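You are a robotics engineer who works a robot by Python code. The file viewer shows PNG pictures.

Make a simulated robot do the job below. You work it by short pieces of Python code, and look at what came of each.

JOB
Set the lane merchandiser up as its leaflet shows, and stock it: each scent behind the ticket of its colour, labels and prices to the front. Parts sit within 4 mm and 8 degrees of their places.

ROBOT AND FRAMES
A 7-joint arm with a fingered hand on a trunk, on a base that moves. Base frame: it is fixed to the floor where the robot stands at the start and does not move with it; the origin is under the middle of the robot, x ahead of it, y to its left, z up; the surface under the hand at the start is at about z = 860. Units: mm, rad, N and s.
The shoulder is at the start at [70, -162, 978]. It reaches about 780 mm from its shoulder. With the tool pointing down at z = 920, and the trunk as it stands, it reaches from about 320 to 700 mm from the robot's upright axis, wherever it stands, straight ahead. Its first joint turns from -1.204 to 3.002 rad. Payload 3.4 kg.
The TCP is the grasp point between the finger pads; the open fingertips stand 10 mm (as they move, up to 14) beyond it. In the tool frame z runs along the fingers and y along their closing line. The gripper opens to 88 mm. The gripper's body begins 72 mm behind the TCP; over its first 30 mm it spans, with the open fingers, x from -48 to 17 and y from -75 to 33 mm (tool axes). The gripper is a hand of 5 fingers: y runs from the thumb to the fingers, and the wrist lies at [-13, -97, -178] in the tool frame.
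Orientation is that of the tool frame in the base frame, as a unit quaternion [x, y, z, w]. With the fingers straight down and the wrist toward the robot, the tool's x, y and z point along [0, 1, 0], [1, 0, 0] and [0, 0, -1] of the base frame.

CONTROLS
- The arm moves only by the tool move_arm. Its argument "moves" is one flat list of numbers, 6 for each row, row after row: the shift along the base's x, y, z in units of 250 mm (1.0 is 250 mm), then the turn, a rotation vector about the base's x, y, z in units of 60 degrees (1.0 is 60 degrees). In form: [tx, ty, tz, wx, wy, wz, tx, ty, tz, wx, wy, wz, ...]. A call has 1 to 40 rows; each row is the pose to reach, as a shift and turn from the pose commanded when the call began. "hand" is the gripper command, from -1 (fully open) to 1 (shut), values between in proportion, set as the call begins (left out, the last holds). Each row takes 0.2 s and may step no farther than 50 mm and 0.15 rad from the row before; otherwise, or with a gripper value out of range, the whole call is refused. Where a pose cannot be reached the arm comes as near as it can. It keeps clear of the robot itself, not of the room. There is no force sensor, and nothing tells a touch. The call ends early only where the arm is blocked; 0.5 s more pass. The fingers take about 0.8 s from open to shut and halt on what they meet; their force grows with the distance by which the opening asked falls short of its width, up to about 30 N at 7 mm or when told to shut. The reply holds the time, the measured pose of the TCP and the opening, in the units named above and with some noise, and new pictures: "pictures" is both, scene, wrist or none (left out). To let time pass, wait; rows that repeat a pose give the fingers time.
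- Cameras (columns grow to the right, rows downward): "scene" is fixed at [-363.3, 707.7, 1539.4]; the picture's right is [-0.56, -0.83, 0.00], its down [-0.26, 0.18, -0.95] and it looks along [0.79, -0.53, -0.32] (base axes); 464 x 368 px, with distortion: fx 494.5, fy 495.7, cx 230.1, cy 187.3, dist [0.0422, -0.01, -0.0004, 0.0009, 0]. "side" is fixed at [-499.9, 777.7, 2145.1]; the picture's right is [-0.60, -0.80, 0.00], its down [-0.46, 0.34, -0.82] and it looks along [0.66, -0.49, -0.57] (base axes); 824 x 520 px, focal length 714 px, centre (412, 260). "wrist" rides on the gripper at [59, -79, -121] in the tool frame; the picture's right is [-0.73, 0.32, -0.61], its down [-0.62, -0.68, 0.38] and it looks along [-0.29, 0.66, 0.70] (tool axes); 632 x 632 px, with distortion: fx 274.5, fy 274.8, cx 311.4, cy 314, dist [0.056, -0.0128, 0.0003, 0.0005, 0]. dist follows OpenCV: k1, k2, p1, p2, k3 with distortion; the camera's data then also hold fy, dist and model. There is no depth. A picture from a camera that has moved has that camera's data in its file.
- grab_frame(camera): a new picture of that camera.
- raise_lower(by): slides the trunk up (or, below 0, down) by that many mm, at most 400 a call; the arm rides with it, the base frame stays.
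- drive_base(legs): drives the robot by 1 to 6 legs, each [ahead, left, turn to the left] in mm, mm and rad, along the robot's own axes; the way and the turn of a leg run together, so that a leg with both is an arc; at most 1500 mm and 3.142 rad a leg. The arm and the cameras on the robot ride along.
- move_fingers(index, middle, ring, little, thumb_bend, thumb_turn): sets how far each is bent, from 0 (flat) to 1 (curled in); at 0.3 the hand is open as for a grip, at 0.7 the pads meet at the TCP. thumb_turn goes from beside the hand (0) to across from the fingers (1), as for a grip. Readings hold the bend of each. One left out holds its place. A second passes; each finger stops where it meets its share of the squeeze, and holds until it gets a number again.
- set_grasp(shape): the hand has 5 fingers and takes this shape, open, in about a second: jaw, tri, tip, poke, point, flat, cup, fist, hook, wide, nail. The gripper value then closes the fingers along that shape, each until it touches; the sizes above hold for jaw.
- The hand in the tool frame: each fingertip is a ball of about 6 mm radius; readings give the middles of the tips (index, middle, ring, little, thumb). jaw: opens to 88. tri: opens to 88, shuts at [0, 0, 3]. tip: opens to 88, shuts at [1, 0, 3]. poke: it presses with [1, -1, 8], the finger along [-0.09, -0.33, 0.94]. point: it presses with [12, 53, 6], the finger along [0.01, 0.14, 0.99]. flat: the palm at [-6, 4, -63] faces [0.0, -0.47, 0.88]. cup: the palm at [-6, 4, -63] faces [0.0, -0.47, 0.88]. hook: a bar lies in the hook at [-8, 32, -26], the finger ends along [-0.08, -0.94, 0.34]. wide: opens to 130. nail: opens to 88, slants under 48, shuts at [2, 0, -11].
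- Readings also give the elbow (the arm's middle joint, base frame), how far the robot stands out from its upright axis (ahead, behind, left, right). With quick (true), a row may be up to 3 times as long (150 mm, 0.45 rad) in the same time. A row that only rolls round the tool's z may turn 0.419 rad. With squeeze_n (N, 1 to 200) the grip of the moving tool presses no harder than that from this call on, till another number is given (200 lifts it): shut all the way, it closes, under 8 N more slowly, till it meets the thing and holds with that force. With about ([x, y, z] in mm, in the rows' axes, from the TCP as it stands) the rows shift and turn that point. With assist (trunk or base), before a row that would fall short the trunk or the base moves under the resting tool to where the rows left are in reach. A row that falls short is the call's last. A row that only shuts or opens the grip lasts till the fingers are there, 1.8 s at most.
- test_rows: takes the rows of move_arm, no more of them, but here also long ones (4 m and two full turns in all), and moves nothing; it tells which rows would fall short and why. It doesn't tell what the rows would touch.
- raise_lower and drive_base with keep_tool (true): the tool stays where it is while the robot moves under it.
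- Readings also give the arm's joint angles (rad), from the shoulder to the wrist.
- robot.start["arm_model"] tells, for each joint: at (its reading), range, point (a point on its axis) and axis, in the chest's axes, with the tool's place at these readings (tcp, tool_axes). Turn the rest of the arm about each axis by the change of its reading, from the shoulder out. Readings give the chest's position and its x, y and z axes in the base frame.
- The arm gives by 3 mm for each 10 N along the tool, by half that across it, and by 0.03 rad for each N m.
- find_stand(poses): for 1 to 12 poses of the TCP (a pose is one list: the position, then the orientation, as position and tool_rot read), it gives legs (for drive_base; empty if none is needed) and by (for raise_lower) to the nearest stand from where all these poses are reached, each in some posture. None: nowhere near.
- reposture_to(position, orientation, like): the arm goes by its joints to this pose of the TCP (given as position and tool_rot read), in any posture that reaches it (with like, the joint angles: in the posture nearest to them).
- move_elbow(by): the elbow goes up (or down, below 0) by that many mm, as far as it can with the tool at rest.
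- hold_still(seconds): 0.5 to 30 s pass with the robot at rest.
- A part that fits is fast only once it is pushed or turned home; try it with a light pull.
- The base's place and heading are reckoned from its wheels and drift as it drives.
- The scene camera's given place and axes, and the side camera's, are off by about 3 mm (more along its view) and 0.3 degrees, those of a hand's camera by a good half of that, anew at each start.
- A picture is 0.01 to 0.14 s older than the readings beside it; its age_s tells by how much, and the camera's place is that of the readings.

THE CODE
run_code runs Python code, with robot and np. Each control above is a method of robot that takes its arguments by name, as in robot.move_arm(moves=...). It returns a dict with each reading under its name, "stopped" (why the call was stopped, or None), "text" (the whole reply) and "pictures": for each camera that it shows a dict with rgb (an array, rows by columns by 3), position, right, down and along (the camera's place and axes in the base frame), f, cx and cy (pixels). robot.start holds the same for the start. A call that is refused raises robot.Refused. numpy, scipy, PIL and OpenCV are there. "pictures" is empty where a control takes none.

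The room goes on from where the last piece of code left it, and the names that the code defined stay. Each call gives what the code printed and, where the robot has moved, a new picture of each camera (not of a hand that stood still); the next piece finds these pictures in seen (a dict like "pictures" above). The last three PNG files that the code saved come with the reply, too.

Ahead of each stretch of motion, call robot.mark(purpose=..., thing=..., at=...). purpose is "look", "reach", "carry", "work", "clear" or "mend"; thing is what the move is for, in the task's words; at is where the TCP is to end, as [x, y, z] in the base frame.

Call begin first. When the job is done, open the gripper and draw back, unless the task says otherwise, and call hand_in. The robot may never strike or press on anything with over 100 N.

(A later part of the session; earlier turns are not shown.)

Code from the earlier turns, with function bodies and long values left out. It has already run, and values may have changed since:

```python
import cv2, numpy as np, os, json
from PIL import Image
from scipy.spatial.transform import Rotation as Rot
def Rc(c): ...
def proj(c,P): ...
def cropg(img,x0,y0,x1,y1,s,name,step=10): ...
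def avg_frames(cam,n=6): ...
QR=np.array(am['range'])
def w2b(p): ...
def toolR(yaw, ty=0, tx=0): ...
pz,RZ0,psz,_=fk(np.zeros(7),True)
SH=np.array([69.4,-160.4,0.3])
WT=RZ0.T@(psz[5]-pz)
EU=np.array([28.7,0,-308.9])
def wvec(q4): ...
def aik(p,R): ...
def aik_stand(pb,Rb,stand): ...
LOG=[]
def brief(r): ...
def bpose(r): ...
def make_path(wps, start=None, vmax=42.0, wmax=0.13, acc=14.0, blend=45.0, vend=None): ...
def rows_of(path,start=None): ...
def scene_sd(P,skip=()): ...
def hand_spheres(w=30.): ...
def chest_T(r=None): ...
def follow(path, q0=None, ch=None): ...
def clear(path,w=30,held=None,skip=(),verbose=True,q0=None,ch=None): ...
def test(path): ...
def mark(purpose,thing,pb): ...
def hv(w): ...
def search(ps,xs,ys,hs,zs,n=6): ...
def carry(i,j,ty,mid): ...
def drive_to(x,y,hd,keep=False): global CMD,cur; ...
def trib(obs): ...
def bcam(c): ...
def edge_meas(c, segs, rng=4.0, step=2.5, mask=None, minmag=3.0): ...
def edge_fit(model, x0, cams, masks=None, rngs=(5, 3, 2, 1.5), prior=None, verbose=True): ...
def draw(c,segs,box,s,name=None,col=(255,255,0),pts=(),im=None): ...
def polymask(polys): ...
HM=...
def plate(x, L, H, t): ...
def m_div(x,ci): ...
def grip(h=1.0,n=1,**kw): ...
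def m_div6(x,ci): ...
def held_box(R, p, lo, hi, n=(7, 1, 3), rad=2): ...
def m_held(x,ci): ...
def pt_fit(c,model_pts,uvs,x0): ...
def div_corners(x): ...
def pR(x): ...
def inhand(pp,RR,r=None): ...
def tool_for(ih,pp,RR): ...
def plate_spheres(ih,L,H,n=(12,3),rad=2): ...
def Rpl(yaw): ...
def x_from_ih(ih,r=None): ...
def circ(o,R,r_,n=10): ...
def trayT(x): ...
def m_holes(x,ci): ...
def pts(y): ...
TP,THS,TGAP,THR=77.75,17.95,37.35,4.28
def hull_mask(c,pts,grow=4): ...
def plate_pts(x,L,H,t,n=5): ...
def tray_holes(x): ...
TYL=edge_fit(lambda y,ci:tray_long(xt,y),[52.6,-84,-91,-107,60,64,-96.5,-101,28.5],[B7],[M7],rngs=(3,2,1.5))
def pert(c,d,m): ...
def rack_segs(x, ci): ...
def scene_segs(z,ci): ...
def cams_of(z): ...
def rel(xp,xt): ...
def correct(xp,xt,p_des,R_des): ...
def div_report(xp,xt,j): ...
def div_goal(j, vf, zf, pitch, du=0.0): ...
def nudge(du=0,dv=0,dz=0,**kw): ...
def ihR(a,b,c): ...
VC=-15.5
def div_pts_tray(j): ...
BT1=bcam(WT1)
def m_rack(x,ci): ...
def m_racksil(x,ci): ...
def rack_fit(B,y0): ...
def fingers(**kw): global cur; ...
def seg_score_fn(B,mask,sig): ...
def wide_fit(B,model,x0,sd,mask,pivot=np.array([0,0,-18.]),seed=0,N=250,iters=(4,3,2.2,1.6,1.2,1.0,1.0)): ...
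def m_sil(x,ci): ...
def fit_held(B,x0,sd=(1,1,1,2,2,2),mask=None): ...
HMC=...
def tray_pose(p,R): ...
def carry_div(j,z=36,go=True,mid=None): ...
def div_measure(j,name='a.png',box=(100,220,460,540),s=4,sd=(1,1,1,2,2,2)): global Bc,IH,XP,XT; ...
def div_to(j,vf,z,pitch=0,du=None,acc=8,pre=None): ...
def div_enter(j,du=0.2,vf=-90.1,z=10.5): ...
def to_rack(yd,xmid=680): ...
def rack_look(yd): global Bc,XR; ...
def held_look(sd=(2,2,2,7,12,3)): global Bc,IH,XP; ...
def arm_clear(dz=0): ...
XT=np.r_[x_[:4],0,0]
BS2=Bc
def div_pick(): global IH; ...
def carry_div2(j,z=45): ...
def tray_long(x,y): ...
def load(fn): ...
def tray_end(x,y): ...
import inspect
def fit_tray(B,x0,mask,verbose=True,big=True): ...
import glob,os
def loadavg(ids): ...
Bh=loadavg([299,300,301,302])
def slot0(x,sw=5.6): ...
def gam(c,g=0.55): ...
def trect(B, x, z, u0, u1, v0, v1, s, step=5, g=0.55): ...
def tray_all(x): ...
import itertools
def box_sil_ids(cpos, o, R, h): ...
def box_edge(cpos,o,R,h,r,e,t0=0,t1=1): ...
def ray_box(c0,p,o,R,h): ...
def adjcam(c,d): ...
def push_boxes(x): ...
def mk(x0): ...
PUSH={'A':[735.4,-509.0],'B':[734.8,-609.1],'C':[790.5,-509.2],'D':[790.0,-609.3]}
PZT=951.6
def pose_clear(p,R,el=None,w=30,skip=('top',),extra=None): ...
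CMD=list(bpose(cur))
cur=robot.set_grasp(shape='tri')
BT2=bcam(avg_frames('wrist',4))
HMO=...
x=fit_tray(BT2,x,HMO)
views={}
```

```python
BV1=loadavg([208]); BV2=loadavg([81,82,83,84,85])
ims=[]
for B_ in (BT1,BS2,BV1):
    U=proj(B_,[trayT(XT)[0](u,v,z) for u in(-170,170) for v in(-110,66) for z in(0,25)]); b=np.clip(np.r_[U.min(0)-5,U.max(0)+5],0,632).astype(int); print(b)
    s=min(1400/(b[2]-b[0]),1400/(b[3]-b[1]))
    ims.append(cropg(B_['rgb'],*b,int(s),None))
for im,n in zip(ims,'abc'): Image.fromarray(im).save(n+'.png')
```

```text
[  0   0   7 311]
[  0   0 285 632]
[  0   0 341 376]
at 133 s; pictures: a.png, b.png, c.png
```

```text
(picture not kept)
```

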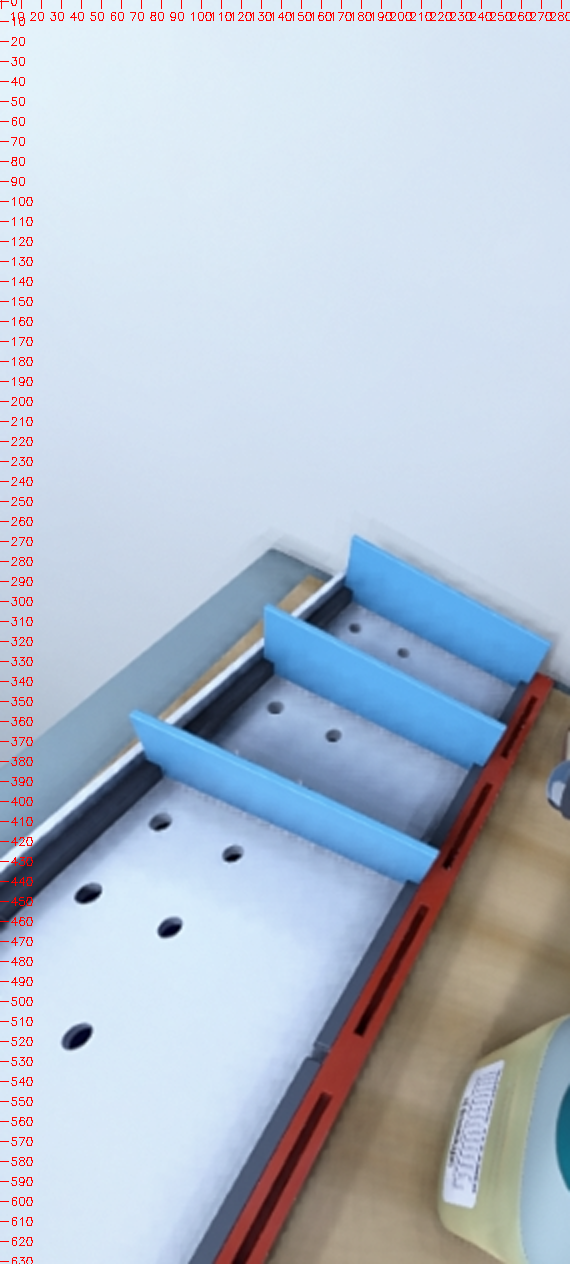

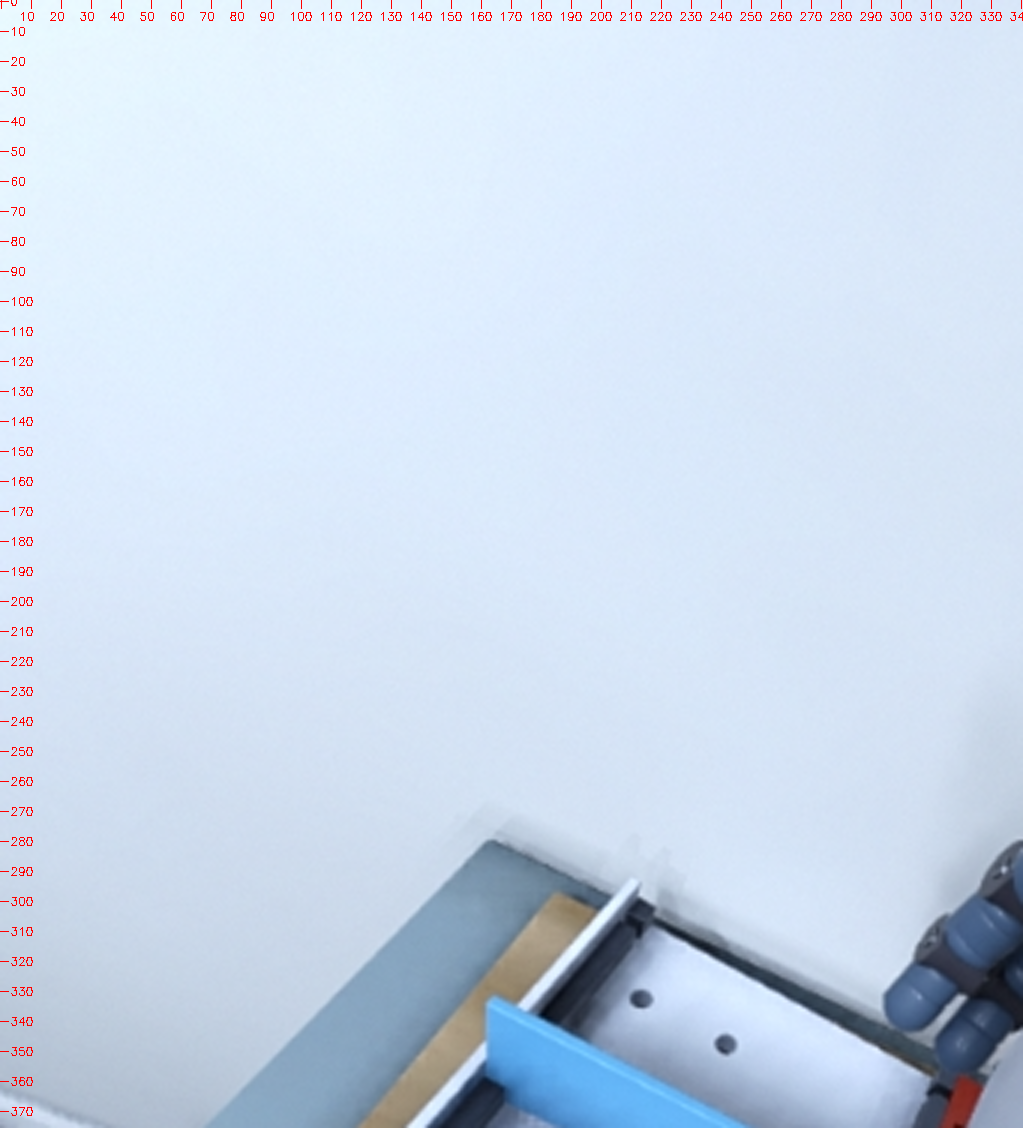

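```python
def tray_model(x,g):
    f,o,R=trayT(x); ths,gap,thr,vr0,vf1,vf0,vfo,vw0,vw1,ts0,ts1,tl,h,hw,tp=g
    S=[s for k in range(4) for s_ in(-1,1) for v in(0,gap) for s in circ(f((k-1.5)*tp+s_*ths,v,0),R,thr,8)]
    for k in range(4):
        a,b=(k-2)*tp+8,(k-1)*tp-8; c=(k-1.5)*tp
        S+=[(f(a,vr0,0),f(b,vr0,0)),(f(a,vf1,0),f(b,vf1,0)),(f(a,vf0,h),f(b,vf0,h)),(f(a,vfo,h),f(b,vfo,h)),(f(a,vw0,hw),f(b,vw0,hw)),(f(a,vw1,hw),f(b,vw1,hw)),
            (f(c-tl+3,ts0,h),f(c+tl-3,ts0,h)),(f(c-tl+3,ts1,h),f(c+tl-3,ts1,h)),(f(c-tl,ts0-.7,h),f(c-tl,ts1+.7,h)),(f(c+tl,ts0-.7,h),f(c+tl,ts1+.7,h))]
    return S
def dmask(B,x,js):
    f,o,R=trayT(x); m=np.zeros((632,632),bool)
    for j in js: m|=hull_mask(B,[o+R@(p+[np.sign(p[0]-(j-2)*TP)*p[2]*0.06,0,0]) for p in div_pts_tray(j)],3)
    return m
def bluemask(B):
    a=B['rgb'].astype(int); m=((a[...,2]-a[...,0]>85)).astype(np.uint8); return cv2.dilate(m,np.ones((9,9),np.uint8))>0
VS=[BS2,BV1,BV2,BT2,Bh]; xs0=[]
base_masks=[HM|bluemask(BS2),HM|bluemask(BV1),HMC|bluemask(BV2),HMO|bluemask(BT2),HMC|bluemask(Bh)]
g0=np.r_[THS,TGAP,THR,TYL,14,24,TP]
for B_,m in zip(VS,base_masks):
    x=np.array([712,117.5,886.5,-4.2,0,0])
    x=edge_fit(lambda x,ci:tray_model(x,g0),x,[B_],[m],prior=[9,9,2,1,.1,.1],rngs=(10,7,4,2)); xs0.append(x)
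```

```text
fit [712.79 116.58 885.32  -4.27   0.5    0.16] sd [0.04 0.02 0.08 0.01 0.11 0.05] n 795 med 0.11
fit [715.7  119.05 886.49  -4.22  -0.08   0.  ] sd [0.03 0.02 0.05 0.01 0.09 0.04] n 792 med 0.11
fit [715.12 119.13 886.35  -4.27   0.03   0.09] sd [0.03 0.02 0.04 0.02 0.05 0.05] n 602 med 0.07
fit [711.17 118.6  888.32  -4.18   1.26   0.11] sd [0.07 0.06 0.32 0.03 0.19 0.06] n 469 med 0.15
fit [712.18 115.86 881.31  -4.56  -0.    -0.01] sd [0.36 0.13 0.21 0.09 0.06 0.06] n 54 med 0.1
at 133 s; pictures: none, as the robot has not moved
```

```python
VS4=VS[:4]; M4=base_masks[:4]
x0=np.r_[g0,np.concatenate([np.r_[x[:4],0,0] for x in xs0[:4]])]
pri=[1,1,1]+[3]*9+[3,3,0.01]+[5,5,1.5,1,.08,.08]*4
xb=edge_fit(lambda x,ci:tray_model(x[15+6*ci:21+6*ci],x[:15]),x0,VS4,M4,prior=pri,rngs=(3,2,1.5))
print(xb[:15].round(2)); print(xb[15:].reshape(4,6).round(2))
draw(BT2,tray_model(xb[33:39],xb[:15]),(140,310,480,632),4,'a.png'); draw(BV1,tray_model(xb[21:27],xb[:15]),(0,280,340,632),4,'b.png');
```

```text
fit [  17.95   37.39    4.23   52.65  -83.53  -91.28 -106.76   60.27   64.58  -96.66 -101.54   28.4    13.07   23.73   77.75  712.78  116.64  885.43   -4.27   -0.02    0.12  715.72  119.08  886.45
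   -4.22   -0.41   -0.    715.09  119.13  886.52   -4.27   -0.16    0.08  711.15  118.56  889.34   -4.19    1.6     0.09] sd [0.02 0.04 0.01 0.04 0.06 0.06 0.07 0.11 0.12 0.06 0.06 0.08 0.1  0.26 0.01 0.06 0.05 0.16 0.01 0.05 0.05 0.04 0.04 0.13 0.01 0.15 0.03 0.05 0.03 0.1  0.02 0.08 0.05 0.09 0.09 0.45 0.03 0.26 0.06] n 2685 med 0.08
[  17.95   37.39    4.23   52.65  -83.53  -91.28 -106.76   60.27   64.58  -96.66 -101.54   28.4    13.07   23.73   77.75]
[[712.78 116.64 885.43  -4.27  -0.02   0.12]
 [715.72 119.08 886.45  -4.22  -0.41  -0.  ]
 [715.09 119.13 886.52  -4.27  -0.16   0.08]
 [711.15 118.56 889.34  -4.19   1.6    0.09]]
at 133 s; pictures: a.png, b.png
```

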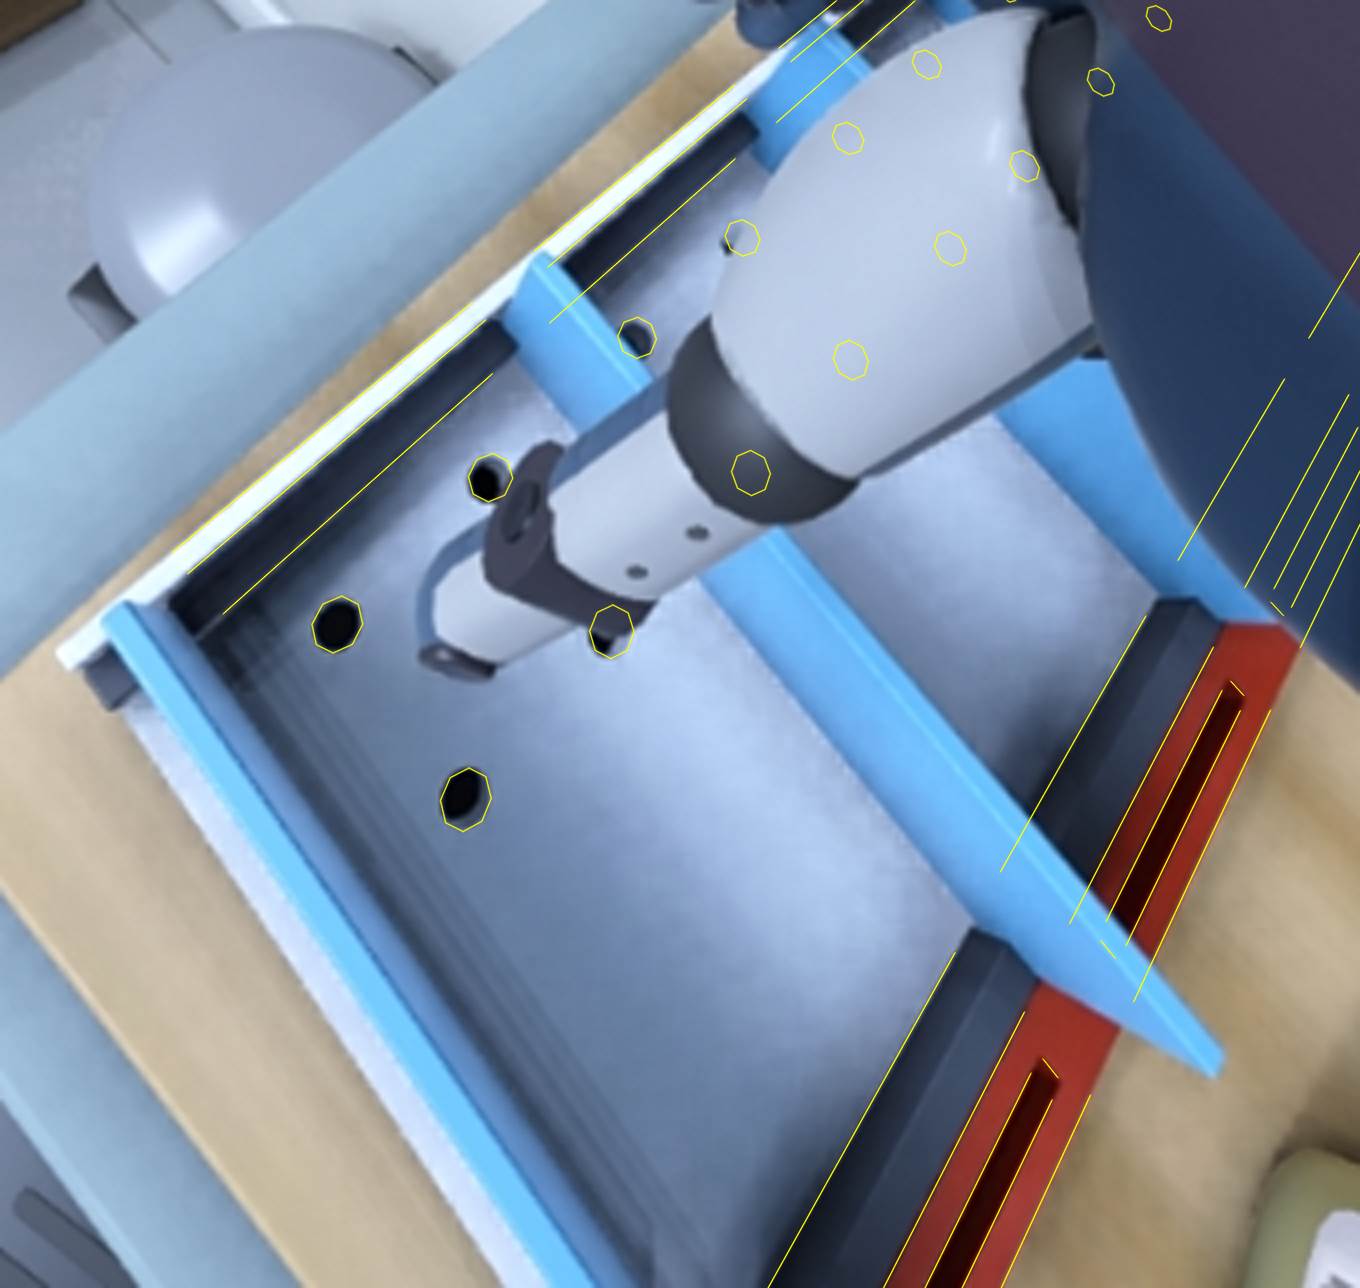

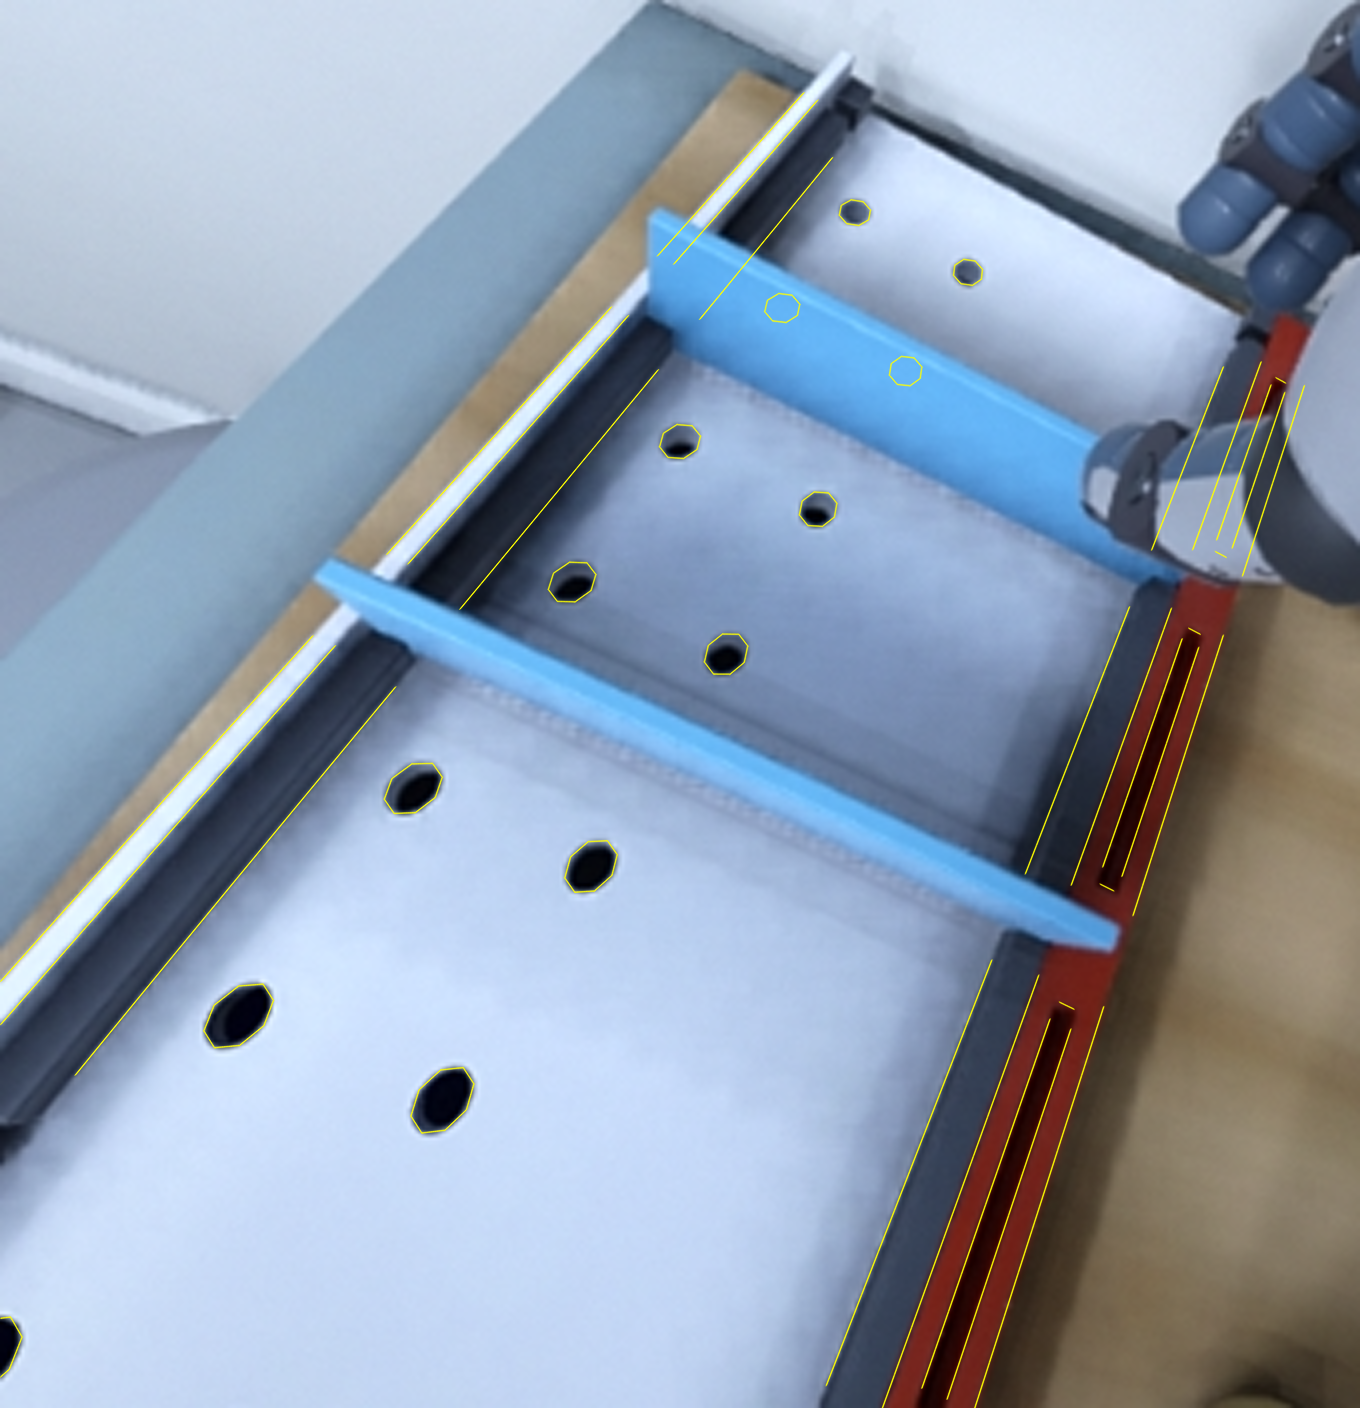

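```python
GT=xb[:15].copy()
BT3=bcam(avg_frames('wrist',4)); print(BT3['position'],BT2['position'],BT3['along'],BT2['along'],np.abs(BT3['rgb'].astype(int)-BT2['rgb']).mean())
x=edge_fit(lambda x,ci:tray_model(x,GT),[711.2,118.6,886.5,-4.2,0,0],[BT3],[HMO|bluemask(BT3)],prior=[9,9,3,1,.3,.3],rngs=(4,3,2,1.5))
x2=edge_fit(lambda x,ci:tray_model(np.r_[x,0,0],GT),[711.2,118.6,886.5,-4.2],[BT3],[HMO|bluemask(BT3)],prior=[9,9,3,1],rngs=(4,3,2,1.5))
draw(gam(BT3),tray_model(np.r_[x2,0,0],GT),(140,310,480,632),4,'a.png');
p,R=bpose(cur); print(R.T@(BT3['position']-p),R.T@Rc(BT3).T)
```

```text
[ 573.9   164.49 1132.9 ] [ 573.9   164.49 1132.9 ] [ 0.53  0.14 -0.83] [ 0.53  0.14 -0.84] 7.747533948886397
fit [711.17 118.52 889.06  -4.21   1.48   0.12] sd [0.08 0.06 0.38 0.03 0.22 0.06] n 470 med 0.09
fit [711.18 118.42 886.86  -4.17] sd [0.07 0.04 0.05 0.02] n 466 med 0.15
[  60.04  -79.67 -120.4 ] [[-0.72 -0.63 -0.29]
 [ 0.32 -0.68  0.66]
 [-0.61  0.38  0.7 ]]
at 136 s; pictures: a.png
```

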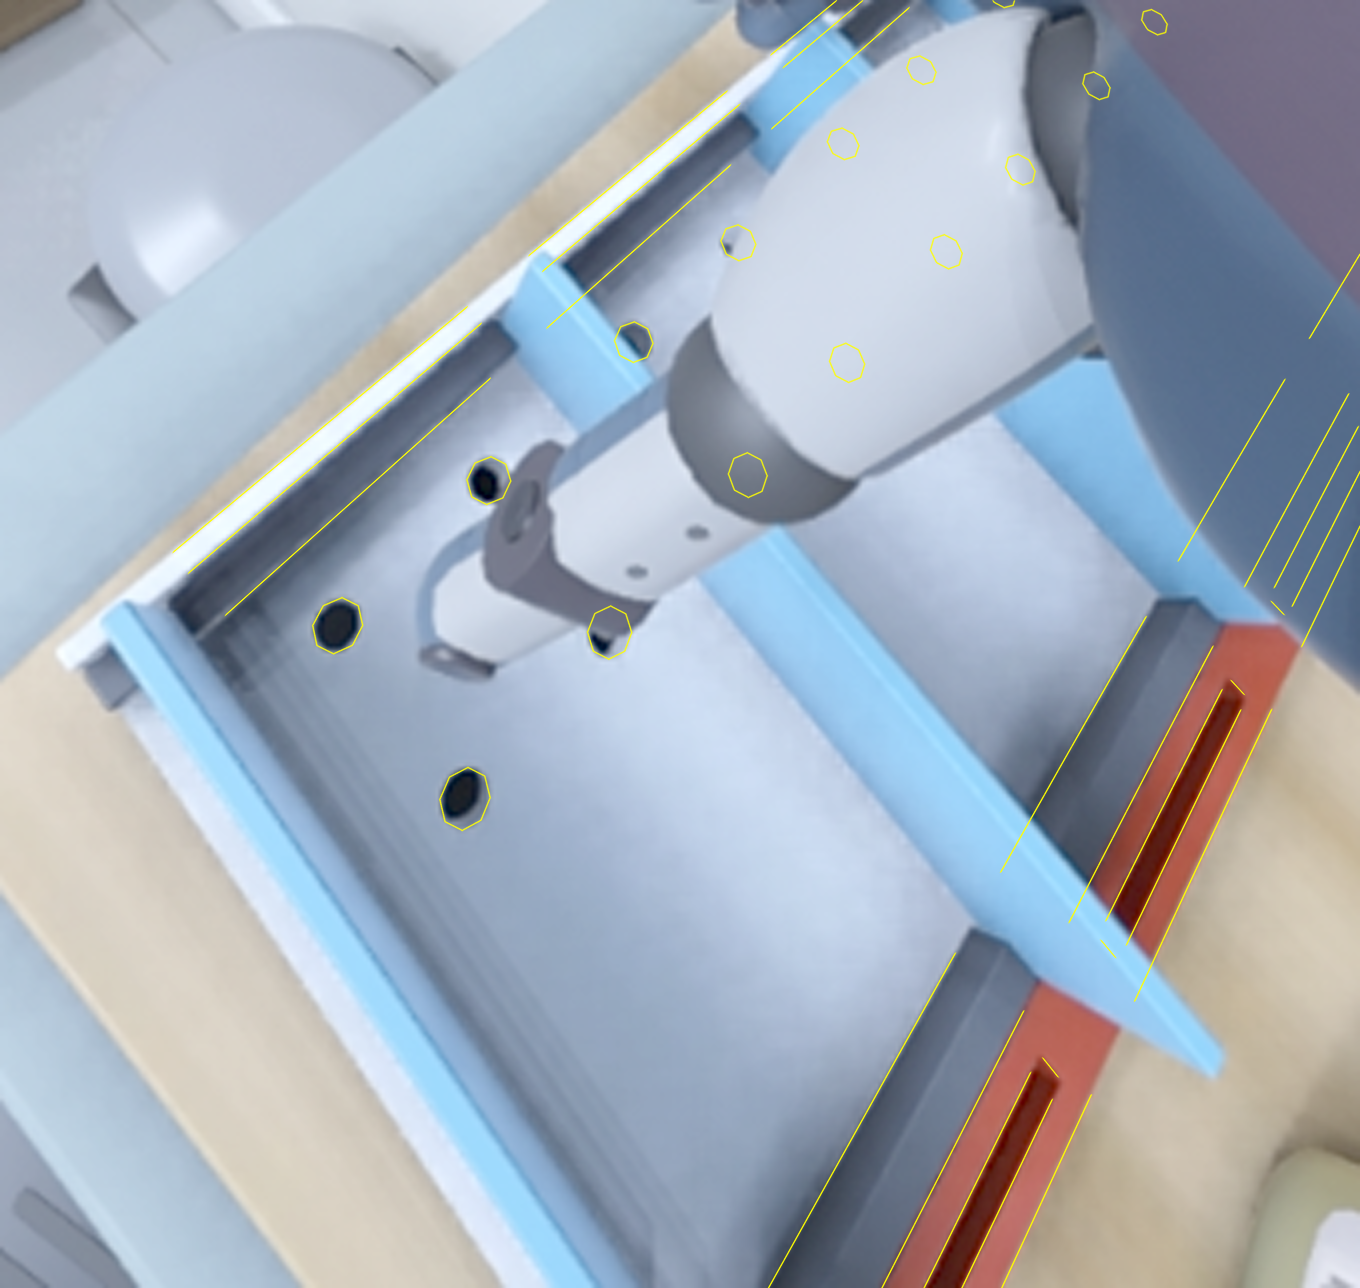

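```python
XT=np.r_[x2,0,0]
def tray_all(x): return tray_model(x,GT)
RA=toolR(0); pA=np.r_[PUSH['A'],PZT+32]
p=CMD[0]
path=make_path([(p+[0,-25,70],CMD[1],60),([655,0,1095],toolR(65,-8),110),([670,-330,1100],toolR(15),110),([725,-503,1050],RA,50),(pA,RA)],acc=13)
c=clear(path,50,skip=('top',)); ok=test(path)
```

```text
rows 25 clear: hand-green2 18@19, hand-yel1 38@9, hand-ledge 44@20, hand-green1 50@12, hand-purp1 56@15, hand-yel2 61@24
  min margin 0.17, max dq 1.76 q end [ 0.37  1.53 -0.64  1.44  1.51 -0.65  0.1 ] elbow [ 386. -509. 1233.]
  test: every row is in reach
at 139 s; pictures: scene, wrist, side
```

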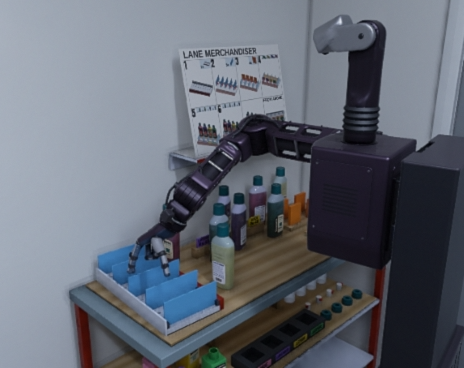

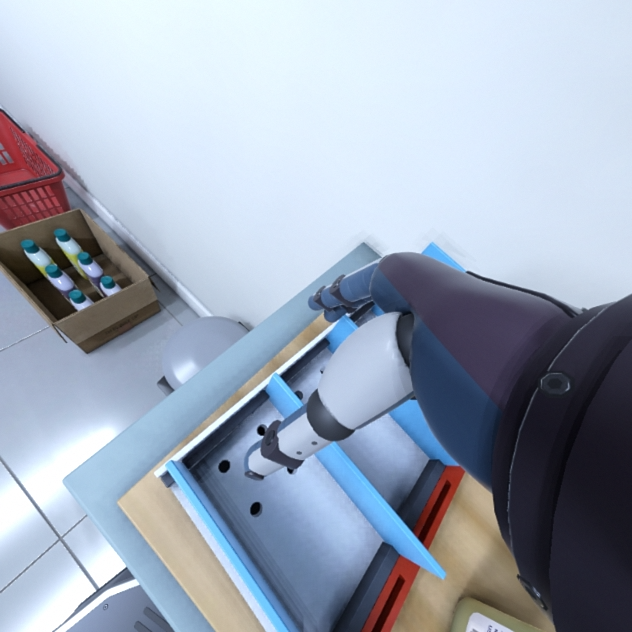

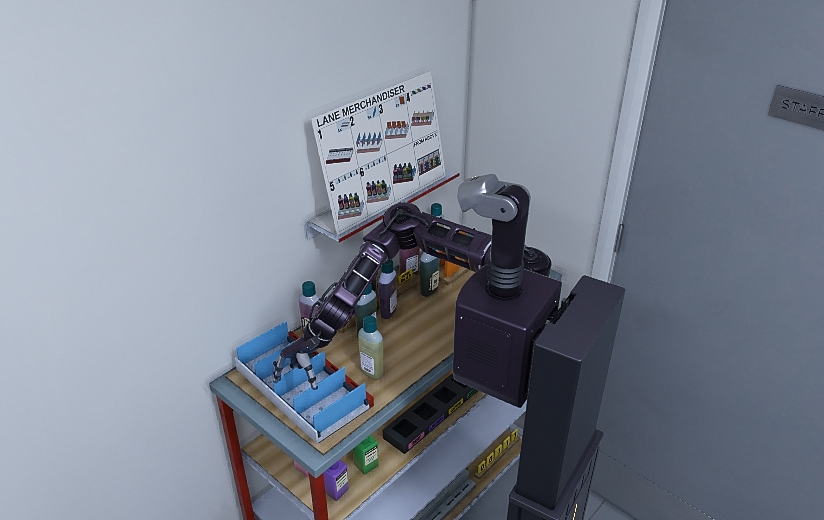

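```python
for (pp_,R_),F in zip(path,follow(path)): print(pp_.round(),F[0],round(F[1],2),None if F[2] is None else F[2].round(),round(F[3],2))
print([ (j['range']) for j in robot.start['arm_model']['joints']] if 'joints' in robot.start['arm_model'] else robot.start['arm_model'])
```

```text
[636. 167. 996.] [ 1.69  0.11 -2.    1.73  0.99 -0.86  1.93] 0.51 [ 606. -164. 1278.] 0.04
[ 636.  160. 1015.] [ 1.75  0.13 -2.    1.77  1.04 -0.86  1.92] 0.53 [ 605. -172. 1295.] 0.05
[ 637.  146. 1043.] [ 1.83  0.18 -2.    1.83  1.11 -0.85  1.87] 0.56 [ 602. -187. 1321.] 0.09
[ 639.  122. 1065.] [ 1.92  0.24 -2.02  1.9   1.16 -0.81  1.74] 0.54 [ 597. -209. 1345.] 0.13
[ 642.  103. 1070.] [ 1.96  0.29 -2.05  1.94  1.16 -0.77  1.61] 0.51 [ 593. -225. 1355.] 0.13
[ 644.   84. 1074.] [ 2.    0.34 -2.09  1.99  1.16 -0.73  1.48] 0.48 [ 589. -240. 1364.] 0.13
[ 646.   66. 1079.] [ 2.04  0.38 -2.13  2.02  1.16 -0.69  1.34] 0.44 [ 583. -255. 1373.] 0.14
[ 649.   47. 1084.] [ 2.09  0.43 -2.17  2.06  1.18 -0.65  1.2 ] 0.4 [ 576. -271. 1382.] 0.14
[ 652.   16. 1089.] [ 2.16  0.5  -2.24  2.11  1.18 -0.59  1.05] 0.33 [ 564. -294. 1394.] 0.15
[ 655.  -25. 1093.] [ 2.19  0.63 -2.27  2.18  1.18 -0.61  0.93] 0.3 [ 550. -334. 1389.] 0.13
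[ 658.  -65. 1095.] [ 2.23  0.77 -2.31  2.24  1.18 -0.64  0.86] 0.26 [ 532. -372. 1382.] 0.13
[ 660. -106. 1097.] [ 2.28  0.9  -2.36  2.28  1.18 -0.68  0.83] 0.21 [ 509. -407. 1372.] 0.13
[ 662. -147. 1097.] [ 2.25  1.08 -2.3   2.3   1.21 -0.8   0.76] 0.21 [ 484. -445. 1341.] 0.18
[ 664. -188. 1098.] [ 2.36  1.21 -2.4   2.3   1.24 -0.83  0.72] 0.17 [ 454. -470. 1328.] 0.12
[ 665. -229. 1098.] [ 2.33  1.37 -2.32  2.29  1.27 -0.94  0.64] 0.23 [ 425. -492. 1295.] 0.16
[ 668. -269. 1098.] [ 1.93  1.51 -1.85  2.25  1.28 -1.05  0.56] 0.27 [ 399. -505. 1261.] 0.47
[ 673. -310. 1095.] [ 2.48  1.6  -2.39  2.18  1.3  -1.08  0.5 ] 0.18 [ 378. -512. 1248.] 0.55
[ 680. -350. 1090.] [ 2.33  1.66 -2.23  2.1   1.31 -1.09  0.43] 0.32 [ 363. -515. 1236.] 0.16
[ 689. -389. 1082.] [ 2.41  1.71 -2.29  1.99  1.31 -1.1   0.35] 0.28 [ 355. -515. 1224.] 0.11
[ 701. -427. 1072.] [ 2.19  1.69 -2.13  1.86  1.34 -1.02  0.29] 0.39 [ 352. -516. 1232.] 0.21
[ 713. -464. 1061.] [ 2.03  1.67 -2.03  1.72  1.4  -0.94  0.22] 0.47 [ 356. -516. 1239.] 0.16
[ 724. -495. 1038.] [ 2.16  1.64 -2.24  1.58  1.44 -0.85  0.15] 0.32 [ 366. -514. 1239.] 0.21
[ 731. -506. 1010.] [ 1.98  1.59 -2.2   1.49  1.51 -0.71  0.12] 0.37 [ 378. -511. 1244.] 0.18
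[ 734. -508.  991.] [ 0.22  1.54 -0.48  1.45  1.51 -0.67  0.1 ] 0.75 [ 384. -510. 1236.] 1.76
[ 735. -509.  984.] [ 0.37  1.53 -0.64  1.44  1.51 -0.65  0.1 ] 0.76 [ 386. -509. 1233.] 0.16
{'at': [2.72935, 0.28554, -2.45149, 0.89256, 2.40716, -1.41005, 0.30753], 'range': [[-1.15192, 2.96706], [-0.40143, 2.56563], [-2.56563, 2.56563], [0.03491, 2.51327], [-2.86234, 2.86234], [-1.41372, 1.41372], [-3.00197, 3.00197]], 'point': [[69.4, -93.8, 0.2], [69.4, -160.4, 0.3], [105.0, -186.4, 81.8], [210.3, -229.6, 267.9], [275.6, -221.7, 326.7], [426.0, -168.5, 404.6], [459.2, -168.6, 360.7]], 'axis': [[0.0, -1.0, 0.0013], [0.9164, -0.0005, -0.4002], [0.384, -0.2805, 0.8797], [-0.4965, 0.7405, 0.4529], [0.8471, 0.2996, 0.4389], [0.2416, -0.9528, 0.184], [0.6027, -0.0012, -0.7979]], 'slides': [False, False, False, False, False, False, False], 'tcp': [523.1, -156.2, 226.9], 'tool_axes': [[0.0, 1.0, -0.0015], [1.0, 0.0, 0.0011], [0.0011, -0.0015, -1.0]]}
at 139 s; pictures: none, as the robot has not moved
```

```python
def evalp(path,w=30,held=None,skip=('top',),q0=None,ch=None):
    F=follow(path,q0,ch)
    if any(f[0] is None for f in F): return None
    H=hand_spheres(w); Sx=H if held is None else np.vstack([H,held]); P=[];r=[]
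    for (p,R),f in zip(path,F):
        wr=p+R@WT; P+=[Sx[:,:3]@R.T+p,wr+(f[2]-wr)*np.linspace(0.15,1,7)[:,None]]; r+=[Sx[:,3],np.r_[[42]*6,62]]
    P=np.vstack(P); r=np.concatenate(r); d={k:(v-r).min() for k,v in scene_sd(P,skip).items()}; k=min(d,key=d.get)
    return dict(cl=round(d[k]),k=k,m=round(min(f[1] for f in F),2),dq=round(max(f[3] for f in F),2),q2=round(max(f[0][1] for f in F),2),n=len(path),qe=F[-1][0].round(2))
p=CMD[0]
for x1,yw1,x2,yw2,ty in itertools.product([690],[75],[700,730],[30,50],[0,-15,15]):
    path=make_path([(p+[0,-25,70],CMD[1],60),([x1,0,1095],toolR(yw1,-8),110),([x2,-330,1100],toolR(yw2,ty),110),([733,-505,1060],toolR(8),50),(pA,RA)],acc=13)
    print(x2,yw2,ty,evalp(path,50))
Q,m,el=aik_stand(pA-[0,0,48],RA,(202.9,-64.5,10.16,1253)); s_=(Q[:,2]<0)&(Q[:,5]<0)
print(np.c_[Q[s_],m[s_],el[s_]].round(2)[::3])
```

```text
700 30 0 {'cl': 22, 'k': 'green2', 'm': np.float64(0.08), 'dq': np.float64(2.35), 'q2': np.float64(1.72), 'n': 26, 'qe': array([ 0.37,  1.53, -0.64,  1.44,  1.51, -0.65,  0.1 ])}
700 30 -15 {'cl': 22, 'k': 'green2', 'm': np.float64(0.14), 'dq': np.float64(1.29), 'q2': np.float64(1.65), 'n': 26, 'qe': array([ 0.37,  1.53, -0.64,  1.44,  1.51, -0.65,  0.1 ])}
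700 30 15 {'cl': 22, 'k': 'green2', 'm': np.float64(0.14), 'dq': np.float64(1.19), 'q2': np.float64(1.71), 'n': 26, 'qe': array([-0.59,  1.7 ,  0.11,  1.44,  1.71, -0.46,  0.08])}
700 50 0 {'cl': 19, 'k': 'green2', 'm': np.float64(0.05), 'dq': np.float64(2.48), 'q2': np.float64(1.71), 'n': 27, 'qe': array([-0.59,  1.7 ,  0.11,  1.44,  1.71, -0.46,  0.08])}
700 50 -15 {'cl': 20, 'k': 'green2', 'm': np.float64(0.22), 'dq': np.float64(0.91), 'q2': np.float64(1.67), 'n': 27, 'qe': array([-0.05,  1.43, -0.09,  1.44,  1.4 , -0.77,  0.08])}
700 50 15 {'cl': 17, 'k': 'ledge', 'm': np.float64(0.24), 'dq': np.float64(1.33), 'q2': np.float64(1.71), 'n': 27, 'qe': array([-0.59,  1.7 ,  0.11,  1.44,  1.71, -0.46,  0.08])}
730 30 0 {'cl': 8, 'k': 'ledge', 'm': np.float64(0.03), 'dq': np.float64(1.49), 'q2': np.float64(1.54), 'n': 26, 'qe': array([-0.06,  1.38, -0.  ,  1.44,  1.35, -0.83,  0.06])}
730 30 -15 {'cl': 10, 'k': 'ledge', 'm': np.float64(0.21), 'dq': np.float64(1.84), 'q2': np.float64(1.71), 'n': 26, 'qe': array([-0.59,  1.7 ,  0.11,  1.44,  1.71, -0.46,  0.08])}
730 30 15 {'cl': 2, 'k': 'ledge', 'm': np.float64(0.09), 'dq': np.float64(1.61), 'q2': np.float64(1.59), 'n': 26, 'qe': array([ 0.37,  1.53, -0.64,  1.44,  1.51, -0.65,  0.1 ])}
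730 50 0 {'cl': 3, 'k': 'ledge', 'm': np.float64(0.09), 'dq': np.float64(2.01), 'q2': np.float64(1.71), 'n': 27, 'qe': array([-0.59,  1.7 ,  0.11,  1.44,  1.71, -0.46,  0.08])}
730 50 -15 {'cl': 9, 'k': 'ledge', 'm': np.float64(0.15), 'dq': np.float64(1.15), 'q2': np.float64(1.62), 'n': 27, 'qe': array([-0.05,  1.43, -0.09,  1.44,  1.4 , -0.77,  0.08])}
730 50 15 {'cl': -5, 'k': 'ledge', 'm': np.float64(0.3), 'dq': np.float64(1.75), 'q2': np.float64(1.54), 'n': 27, 'qe': array([-0.06,  1.38, -0.  ,  1.44,  1.35, -0.83,  0.06])}
[[   1.82    1.44   -2.4     1.35    1.71   -0.37    0.05    0.17  413.64 -498.55 1247.14]
 [   0.47    1.45   -0.85    1.35    1.51   -0.54    0.06    0.87  395.54 -502.12 1211.21]
 [   0.05    1.32   -0.21    1.35    1.35   -0.72    0.02    0.69  383.8  -497.65 1172.82]
 [  -1.13    2.37   -0.48    1.35   -1.52   -0.53   -2.13    0.03  538.27 -396.19 1321.28]
 [  -1.04    2.23   -0.33    1.35   -1.74   -0.35   -2.1     0.11  511.2  -426.15 1322.37]
 [  -0.97    2.08   -0.18    1.35   -2.17   -0.19   -1.86    0.18  482.61 -453.25 1313.42]]
at 139 s; pictures: none, as the robot has not moved
```

```python
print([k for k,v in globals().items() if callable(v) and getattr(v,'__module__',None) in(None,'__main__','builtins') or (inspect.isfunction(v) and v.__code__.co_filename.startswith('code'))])
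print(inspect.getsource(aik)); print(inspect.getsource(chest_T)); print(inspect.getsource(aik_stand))
t=robot.test_rows(moves=rows_of(path)); print(t['text'][:600])
```

```text
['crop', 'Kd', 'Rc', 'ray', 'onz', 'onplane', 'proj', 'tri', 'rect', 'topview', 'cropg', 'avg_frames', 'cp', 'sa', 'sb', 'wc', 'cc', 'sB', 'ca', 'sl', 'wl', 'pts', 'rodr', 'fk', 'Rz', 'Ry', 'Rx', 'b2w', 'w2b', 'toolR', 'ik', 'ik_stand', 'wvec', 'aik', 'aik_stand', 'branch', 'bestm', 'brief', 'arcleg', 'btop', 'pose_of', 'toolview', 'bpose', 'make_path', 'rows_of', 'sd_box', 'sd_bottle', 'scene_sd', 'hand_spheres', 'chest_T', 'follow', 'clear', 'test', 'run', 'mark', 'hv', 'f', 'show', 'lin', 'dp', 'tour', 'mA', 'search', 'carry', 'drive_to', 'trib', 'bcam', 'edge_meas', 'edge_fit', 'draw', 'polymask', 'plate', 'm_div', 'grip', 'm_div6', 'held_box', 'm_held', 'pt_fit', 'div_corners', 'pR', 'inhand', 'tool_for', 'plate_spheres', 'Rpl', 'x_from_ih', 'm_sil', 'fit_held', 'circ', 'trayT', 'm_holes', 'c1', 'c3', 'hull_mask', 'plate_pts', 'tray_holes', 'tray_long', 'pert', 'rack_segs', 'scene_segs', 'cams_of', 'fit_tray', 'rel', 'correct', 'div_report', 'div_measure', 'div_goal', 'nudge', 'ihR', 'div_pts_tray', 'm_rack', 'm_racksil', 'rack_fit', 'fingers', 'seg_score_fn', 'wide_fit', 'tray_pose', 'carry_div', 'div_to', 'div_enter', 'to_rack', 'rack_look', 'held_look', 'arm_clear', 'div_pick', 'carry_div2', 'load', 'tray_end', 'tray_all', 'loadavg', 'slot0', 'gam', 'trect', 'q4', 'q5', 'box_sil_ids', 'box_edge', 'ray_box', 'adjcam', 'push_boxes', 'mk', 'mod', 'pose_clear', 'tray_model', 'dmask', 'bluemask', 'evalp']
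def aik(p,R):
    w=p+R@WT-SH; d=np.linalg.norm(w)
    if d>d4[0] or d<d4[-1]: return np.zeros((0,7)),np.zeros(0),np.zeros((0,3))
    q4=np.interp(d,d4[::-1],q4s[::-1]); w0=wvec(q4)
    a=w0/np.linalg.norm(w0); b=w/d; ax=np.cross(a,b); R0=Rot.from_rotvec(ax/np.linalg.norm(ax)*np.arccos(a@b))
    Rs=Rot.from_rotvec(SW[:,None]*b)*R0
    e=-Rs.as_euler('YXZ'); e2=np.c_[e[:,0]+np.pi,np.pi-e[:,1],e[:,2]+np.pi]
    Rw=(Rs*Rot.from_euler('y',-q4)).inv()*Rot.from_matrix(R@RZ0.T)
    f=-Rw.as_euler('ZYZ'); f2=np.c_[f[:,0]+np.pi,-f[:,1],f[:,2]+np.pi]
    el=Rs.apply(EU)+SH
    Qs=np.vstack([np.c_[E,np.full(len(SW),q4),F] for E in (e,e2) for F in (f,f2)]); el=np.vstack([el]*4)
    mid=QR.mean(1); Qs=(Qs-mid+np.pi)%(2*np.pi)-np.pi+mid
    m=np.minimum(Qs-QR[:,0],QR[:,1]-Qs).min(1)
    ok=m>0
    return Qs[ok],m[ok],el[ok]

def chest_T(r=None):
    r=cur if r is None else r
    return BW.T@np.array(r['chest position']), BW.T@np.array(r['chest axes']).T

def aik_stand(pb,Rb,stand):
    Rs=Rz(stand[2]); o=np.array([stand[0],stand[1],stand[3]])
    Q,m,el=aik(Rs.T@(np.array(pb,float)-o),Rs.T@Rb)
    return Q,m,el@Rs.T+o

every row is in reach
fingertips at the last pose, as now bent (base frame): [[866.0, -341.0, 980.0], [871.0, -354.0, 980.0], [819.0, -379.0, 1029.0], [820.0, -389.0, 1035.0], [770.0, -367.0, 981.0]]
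at 141 s; pictures: scene, wrist, side
```

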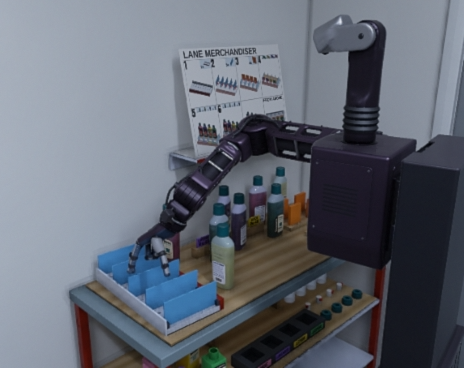

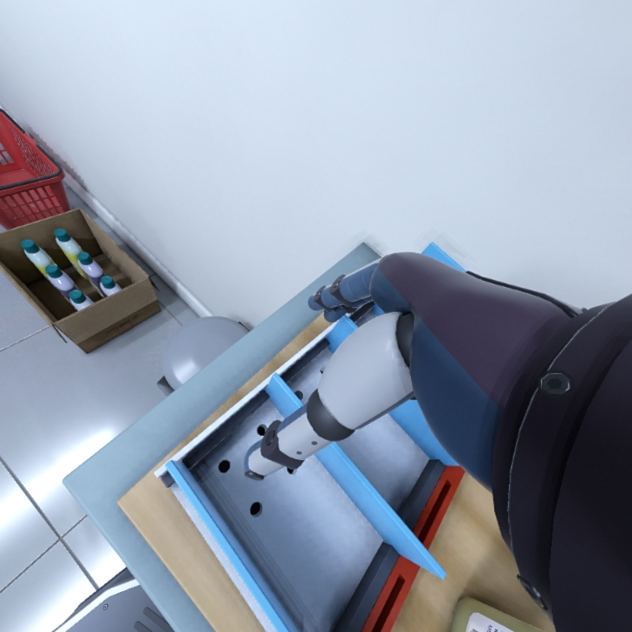

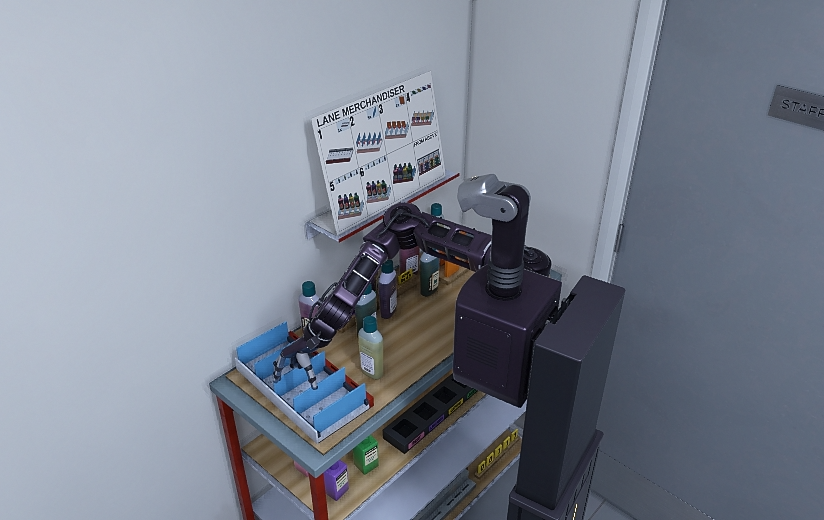

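```python
def Rm(ax,a):
    c,s=np.cos(a),np.sin(a)
    return np.array([[1,0,0],[0,c,-s],[0,s,c]]) if ax==0 else np.array([[c,0,s],[0,1,0],[-s,0,c]]) if ax==1 else np.array([[c,-s,0],[s,c,0],[0,0,1]])
W4T=np.array([wvec(q) for q in np.linspace(-0.3,2.9,321)])
def wv(q4): 
    t=(q4+0.3)*100; i=int(np.clip(t,0,319)); return W4T[i]+(W4T[i+1]-W4T[i])*(t-i)
def fkj(q):
    R=np.eye(3); ax=[]
    for i,a in enumerate([1,0,2,1,2,1,2]):
        ax.append(-R[:,a]); R=R@Rm(a,-q[i])
        if i==2: Rs=R
    wr=SH+Rs@wv(q[3]); Rt=R@RZ0; p=wr-Rt@WT; J=np.zeros((6,7))
    for i in range(7):
        J[3:,i]=ax[i]
        J[:3,i]=np.cross(ax[i],p-(SH if i<3 else wr))+(Rs@(wv(q[3]+.01)-wv(q[3]-.01))/.02 if i==3 else 0)
    return p,Rt,J,SH+Rs@EU
def follow2(path,q0=None,ch=None,g=0.05,zone=0.5):
    o,Rch=chest_T() if ch is None else ch; q=np.array(cur['joint angles'] if q0 is None else q0,float); out=[]; S=np.r_[[1/300]*3,1,1,1]
    for p,R in path:
        pg,Rg=Rch.T@(p-o),Rch.T@R; qs=q.copy()
        for it in range(6):
            pc,Rc_,J,el=fkj(q); e=np.r_[pg-pc,Rot.from_matrix(Rg@Rc_.T).as_rotvec()]*S; J=J*S[:,None]
            Ji=J.T@np.linalg.inv(J@J.T+1e-4*np.eye(6)); dq=Ji@e*(0.5 if it<2 else 1)
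            if it<3:
                z=(np.maximum(0,zone-(q-QR[:,0]))-np.maximum(0,zone-(QR[:,1]-q)))/zone; dq+=(np.eye(7)-Ji@J)@z*g
            q=np.clip(q+dq,QR[:,0],QR[:,1])
        pc,Rc_,J,el=fkj(q); m=np.minimum(q-QR[:,0],QR[:,1]-q).min()
        if np.linalg.norm(pc-pg)>2: out.append((None,-1,None,0))
        else: out.append((q.copy(),m,Rch@el+o,np.abs(q-qs).max()))
    return out
o,Rch=chest_T(); pc,Rc_,J,el=fkj(np.array(cur['joint angles'])); print(Rch@pc+o,bpose(cur)[0],Rch@el+o,w2b(cur['elbow']))
for i,(r,c) in enumerate(LOG): print(i,r['time_s'],np.round(c[0]),np.round(r['joint angles'],2),r['chest position'][2]) if i>0 and np.linalg.norm(c[0]-LOG[i-1][1][0])>100 else None
```

```text
[638.2  170.71 989.74] [636.29 169.27 989.6 ] [ 606.71 -163.15 1265.77] [ 606.82 -162.77 1266.9 ]
4 21.8 [709.  99. 981.] [ 1.62  0.46 -1.9   2.02  0.47 -0.95  1.75] 1194.4
18 39.7 [ 680. -230. 1115.] [ 2.06  1.17 -1.88  1.97  1.17 -1.11  1.32] 1189.1
19 42.9 [ 605. -530.  965.] [ 1.78  1.25 -2.1   1.36  0.85 -1.09  1.92] 1186.8
22 52.4 [797.  96. 965.] [ 1.64  0.2  -1.85  1.26  1.42 -0.83  1.08] 1191.6
27 59.7 [ 758.   72. 1056.] [ 1.88  0.38 -1.87  1.68  1.22 -0.93  1.5 ] 1189.7
28 64.4 [ 605. -572.  962.] [ 1.74  1.2  -2.13  1.13  0.96 -0.93  1.78] 1191.4
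31 75.0 [865.  89. 968.] [ 1.59  0.19 -1.92  1.2   0.92 -0.55  1.43] 1187.3
36 81.9 [ 800.   70. 1112.] [ 1.95  0.3  -1.83  1.54  1.21 -1.01  1.53] 1188.7
37 88.4 [ 605. -612.  962.] [ 1.7   1.02 -2.14  1.04  1.   -1.06  1.94] 1191.6
39 96.4 [629. 105. 976.] [ 1.7   0.08 -1.97  1.69  0.67 -1.04  2.02] 1189.8
45 108.8 [ 602. -653.  962.] [ 1.68  0.98 -2.17  0.82  1.14 -0.94  1.78] 1188.0
47 117.0 [563. 112. 974.] [ 1.78  0.09 -1.93  1.73  1.13 -0.97  1.85] 1188.5
at 141 s; pictures: none, as the robot has not moved
```

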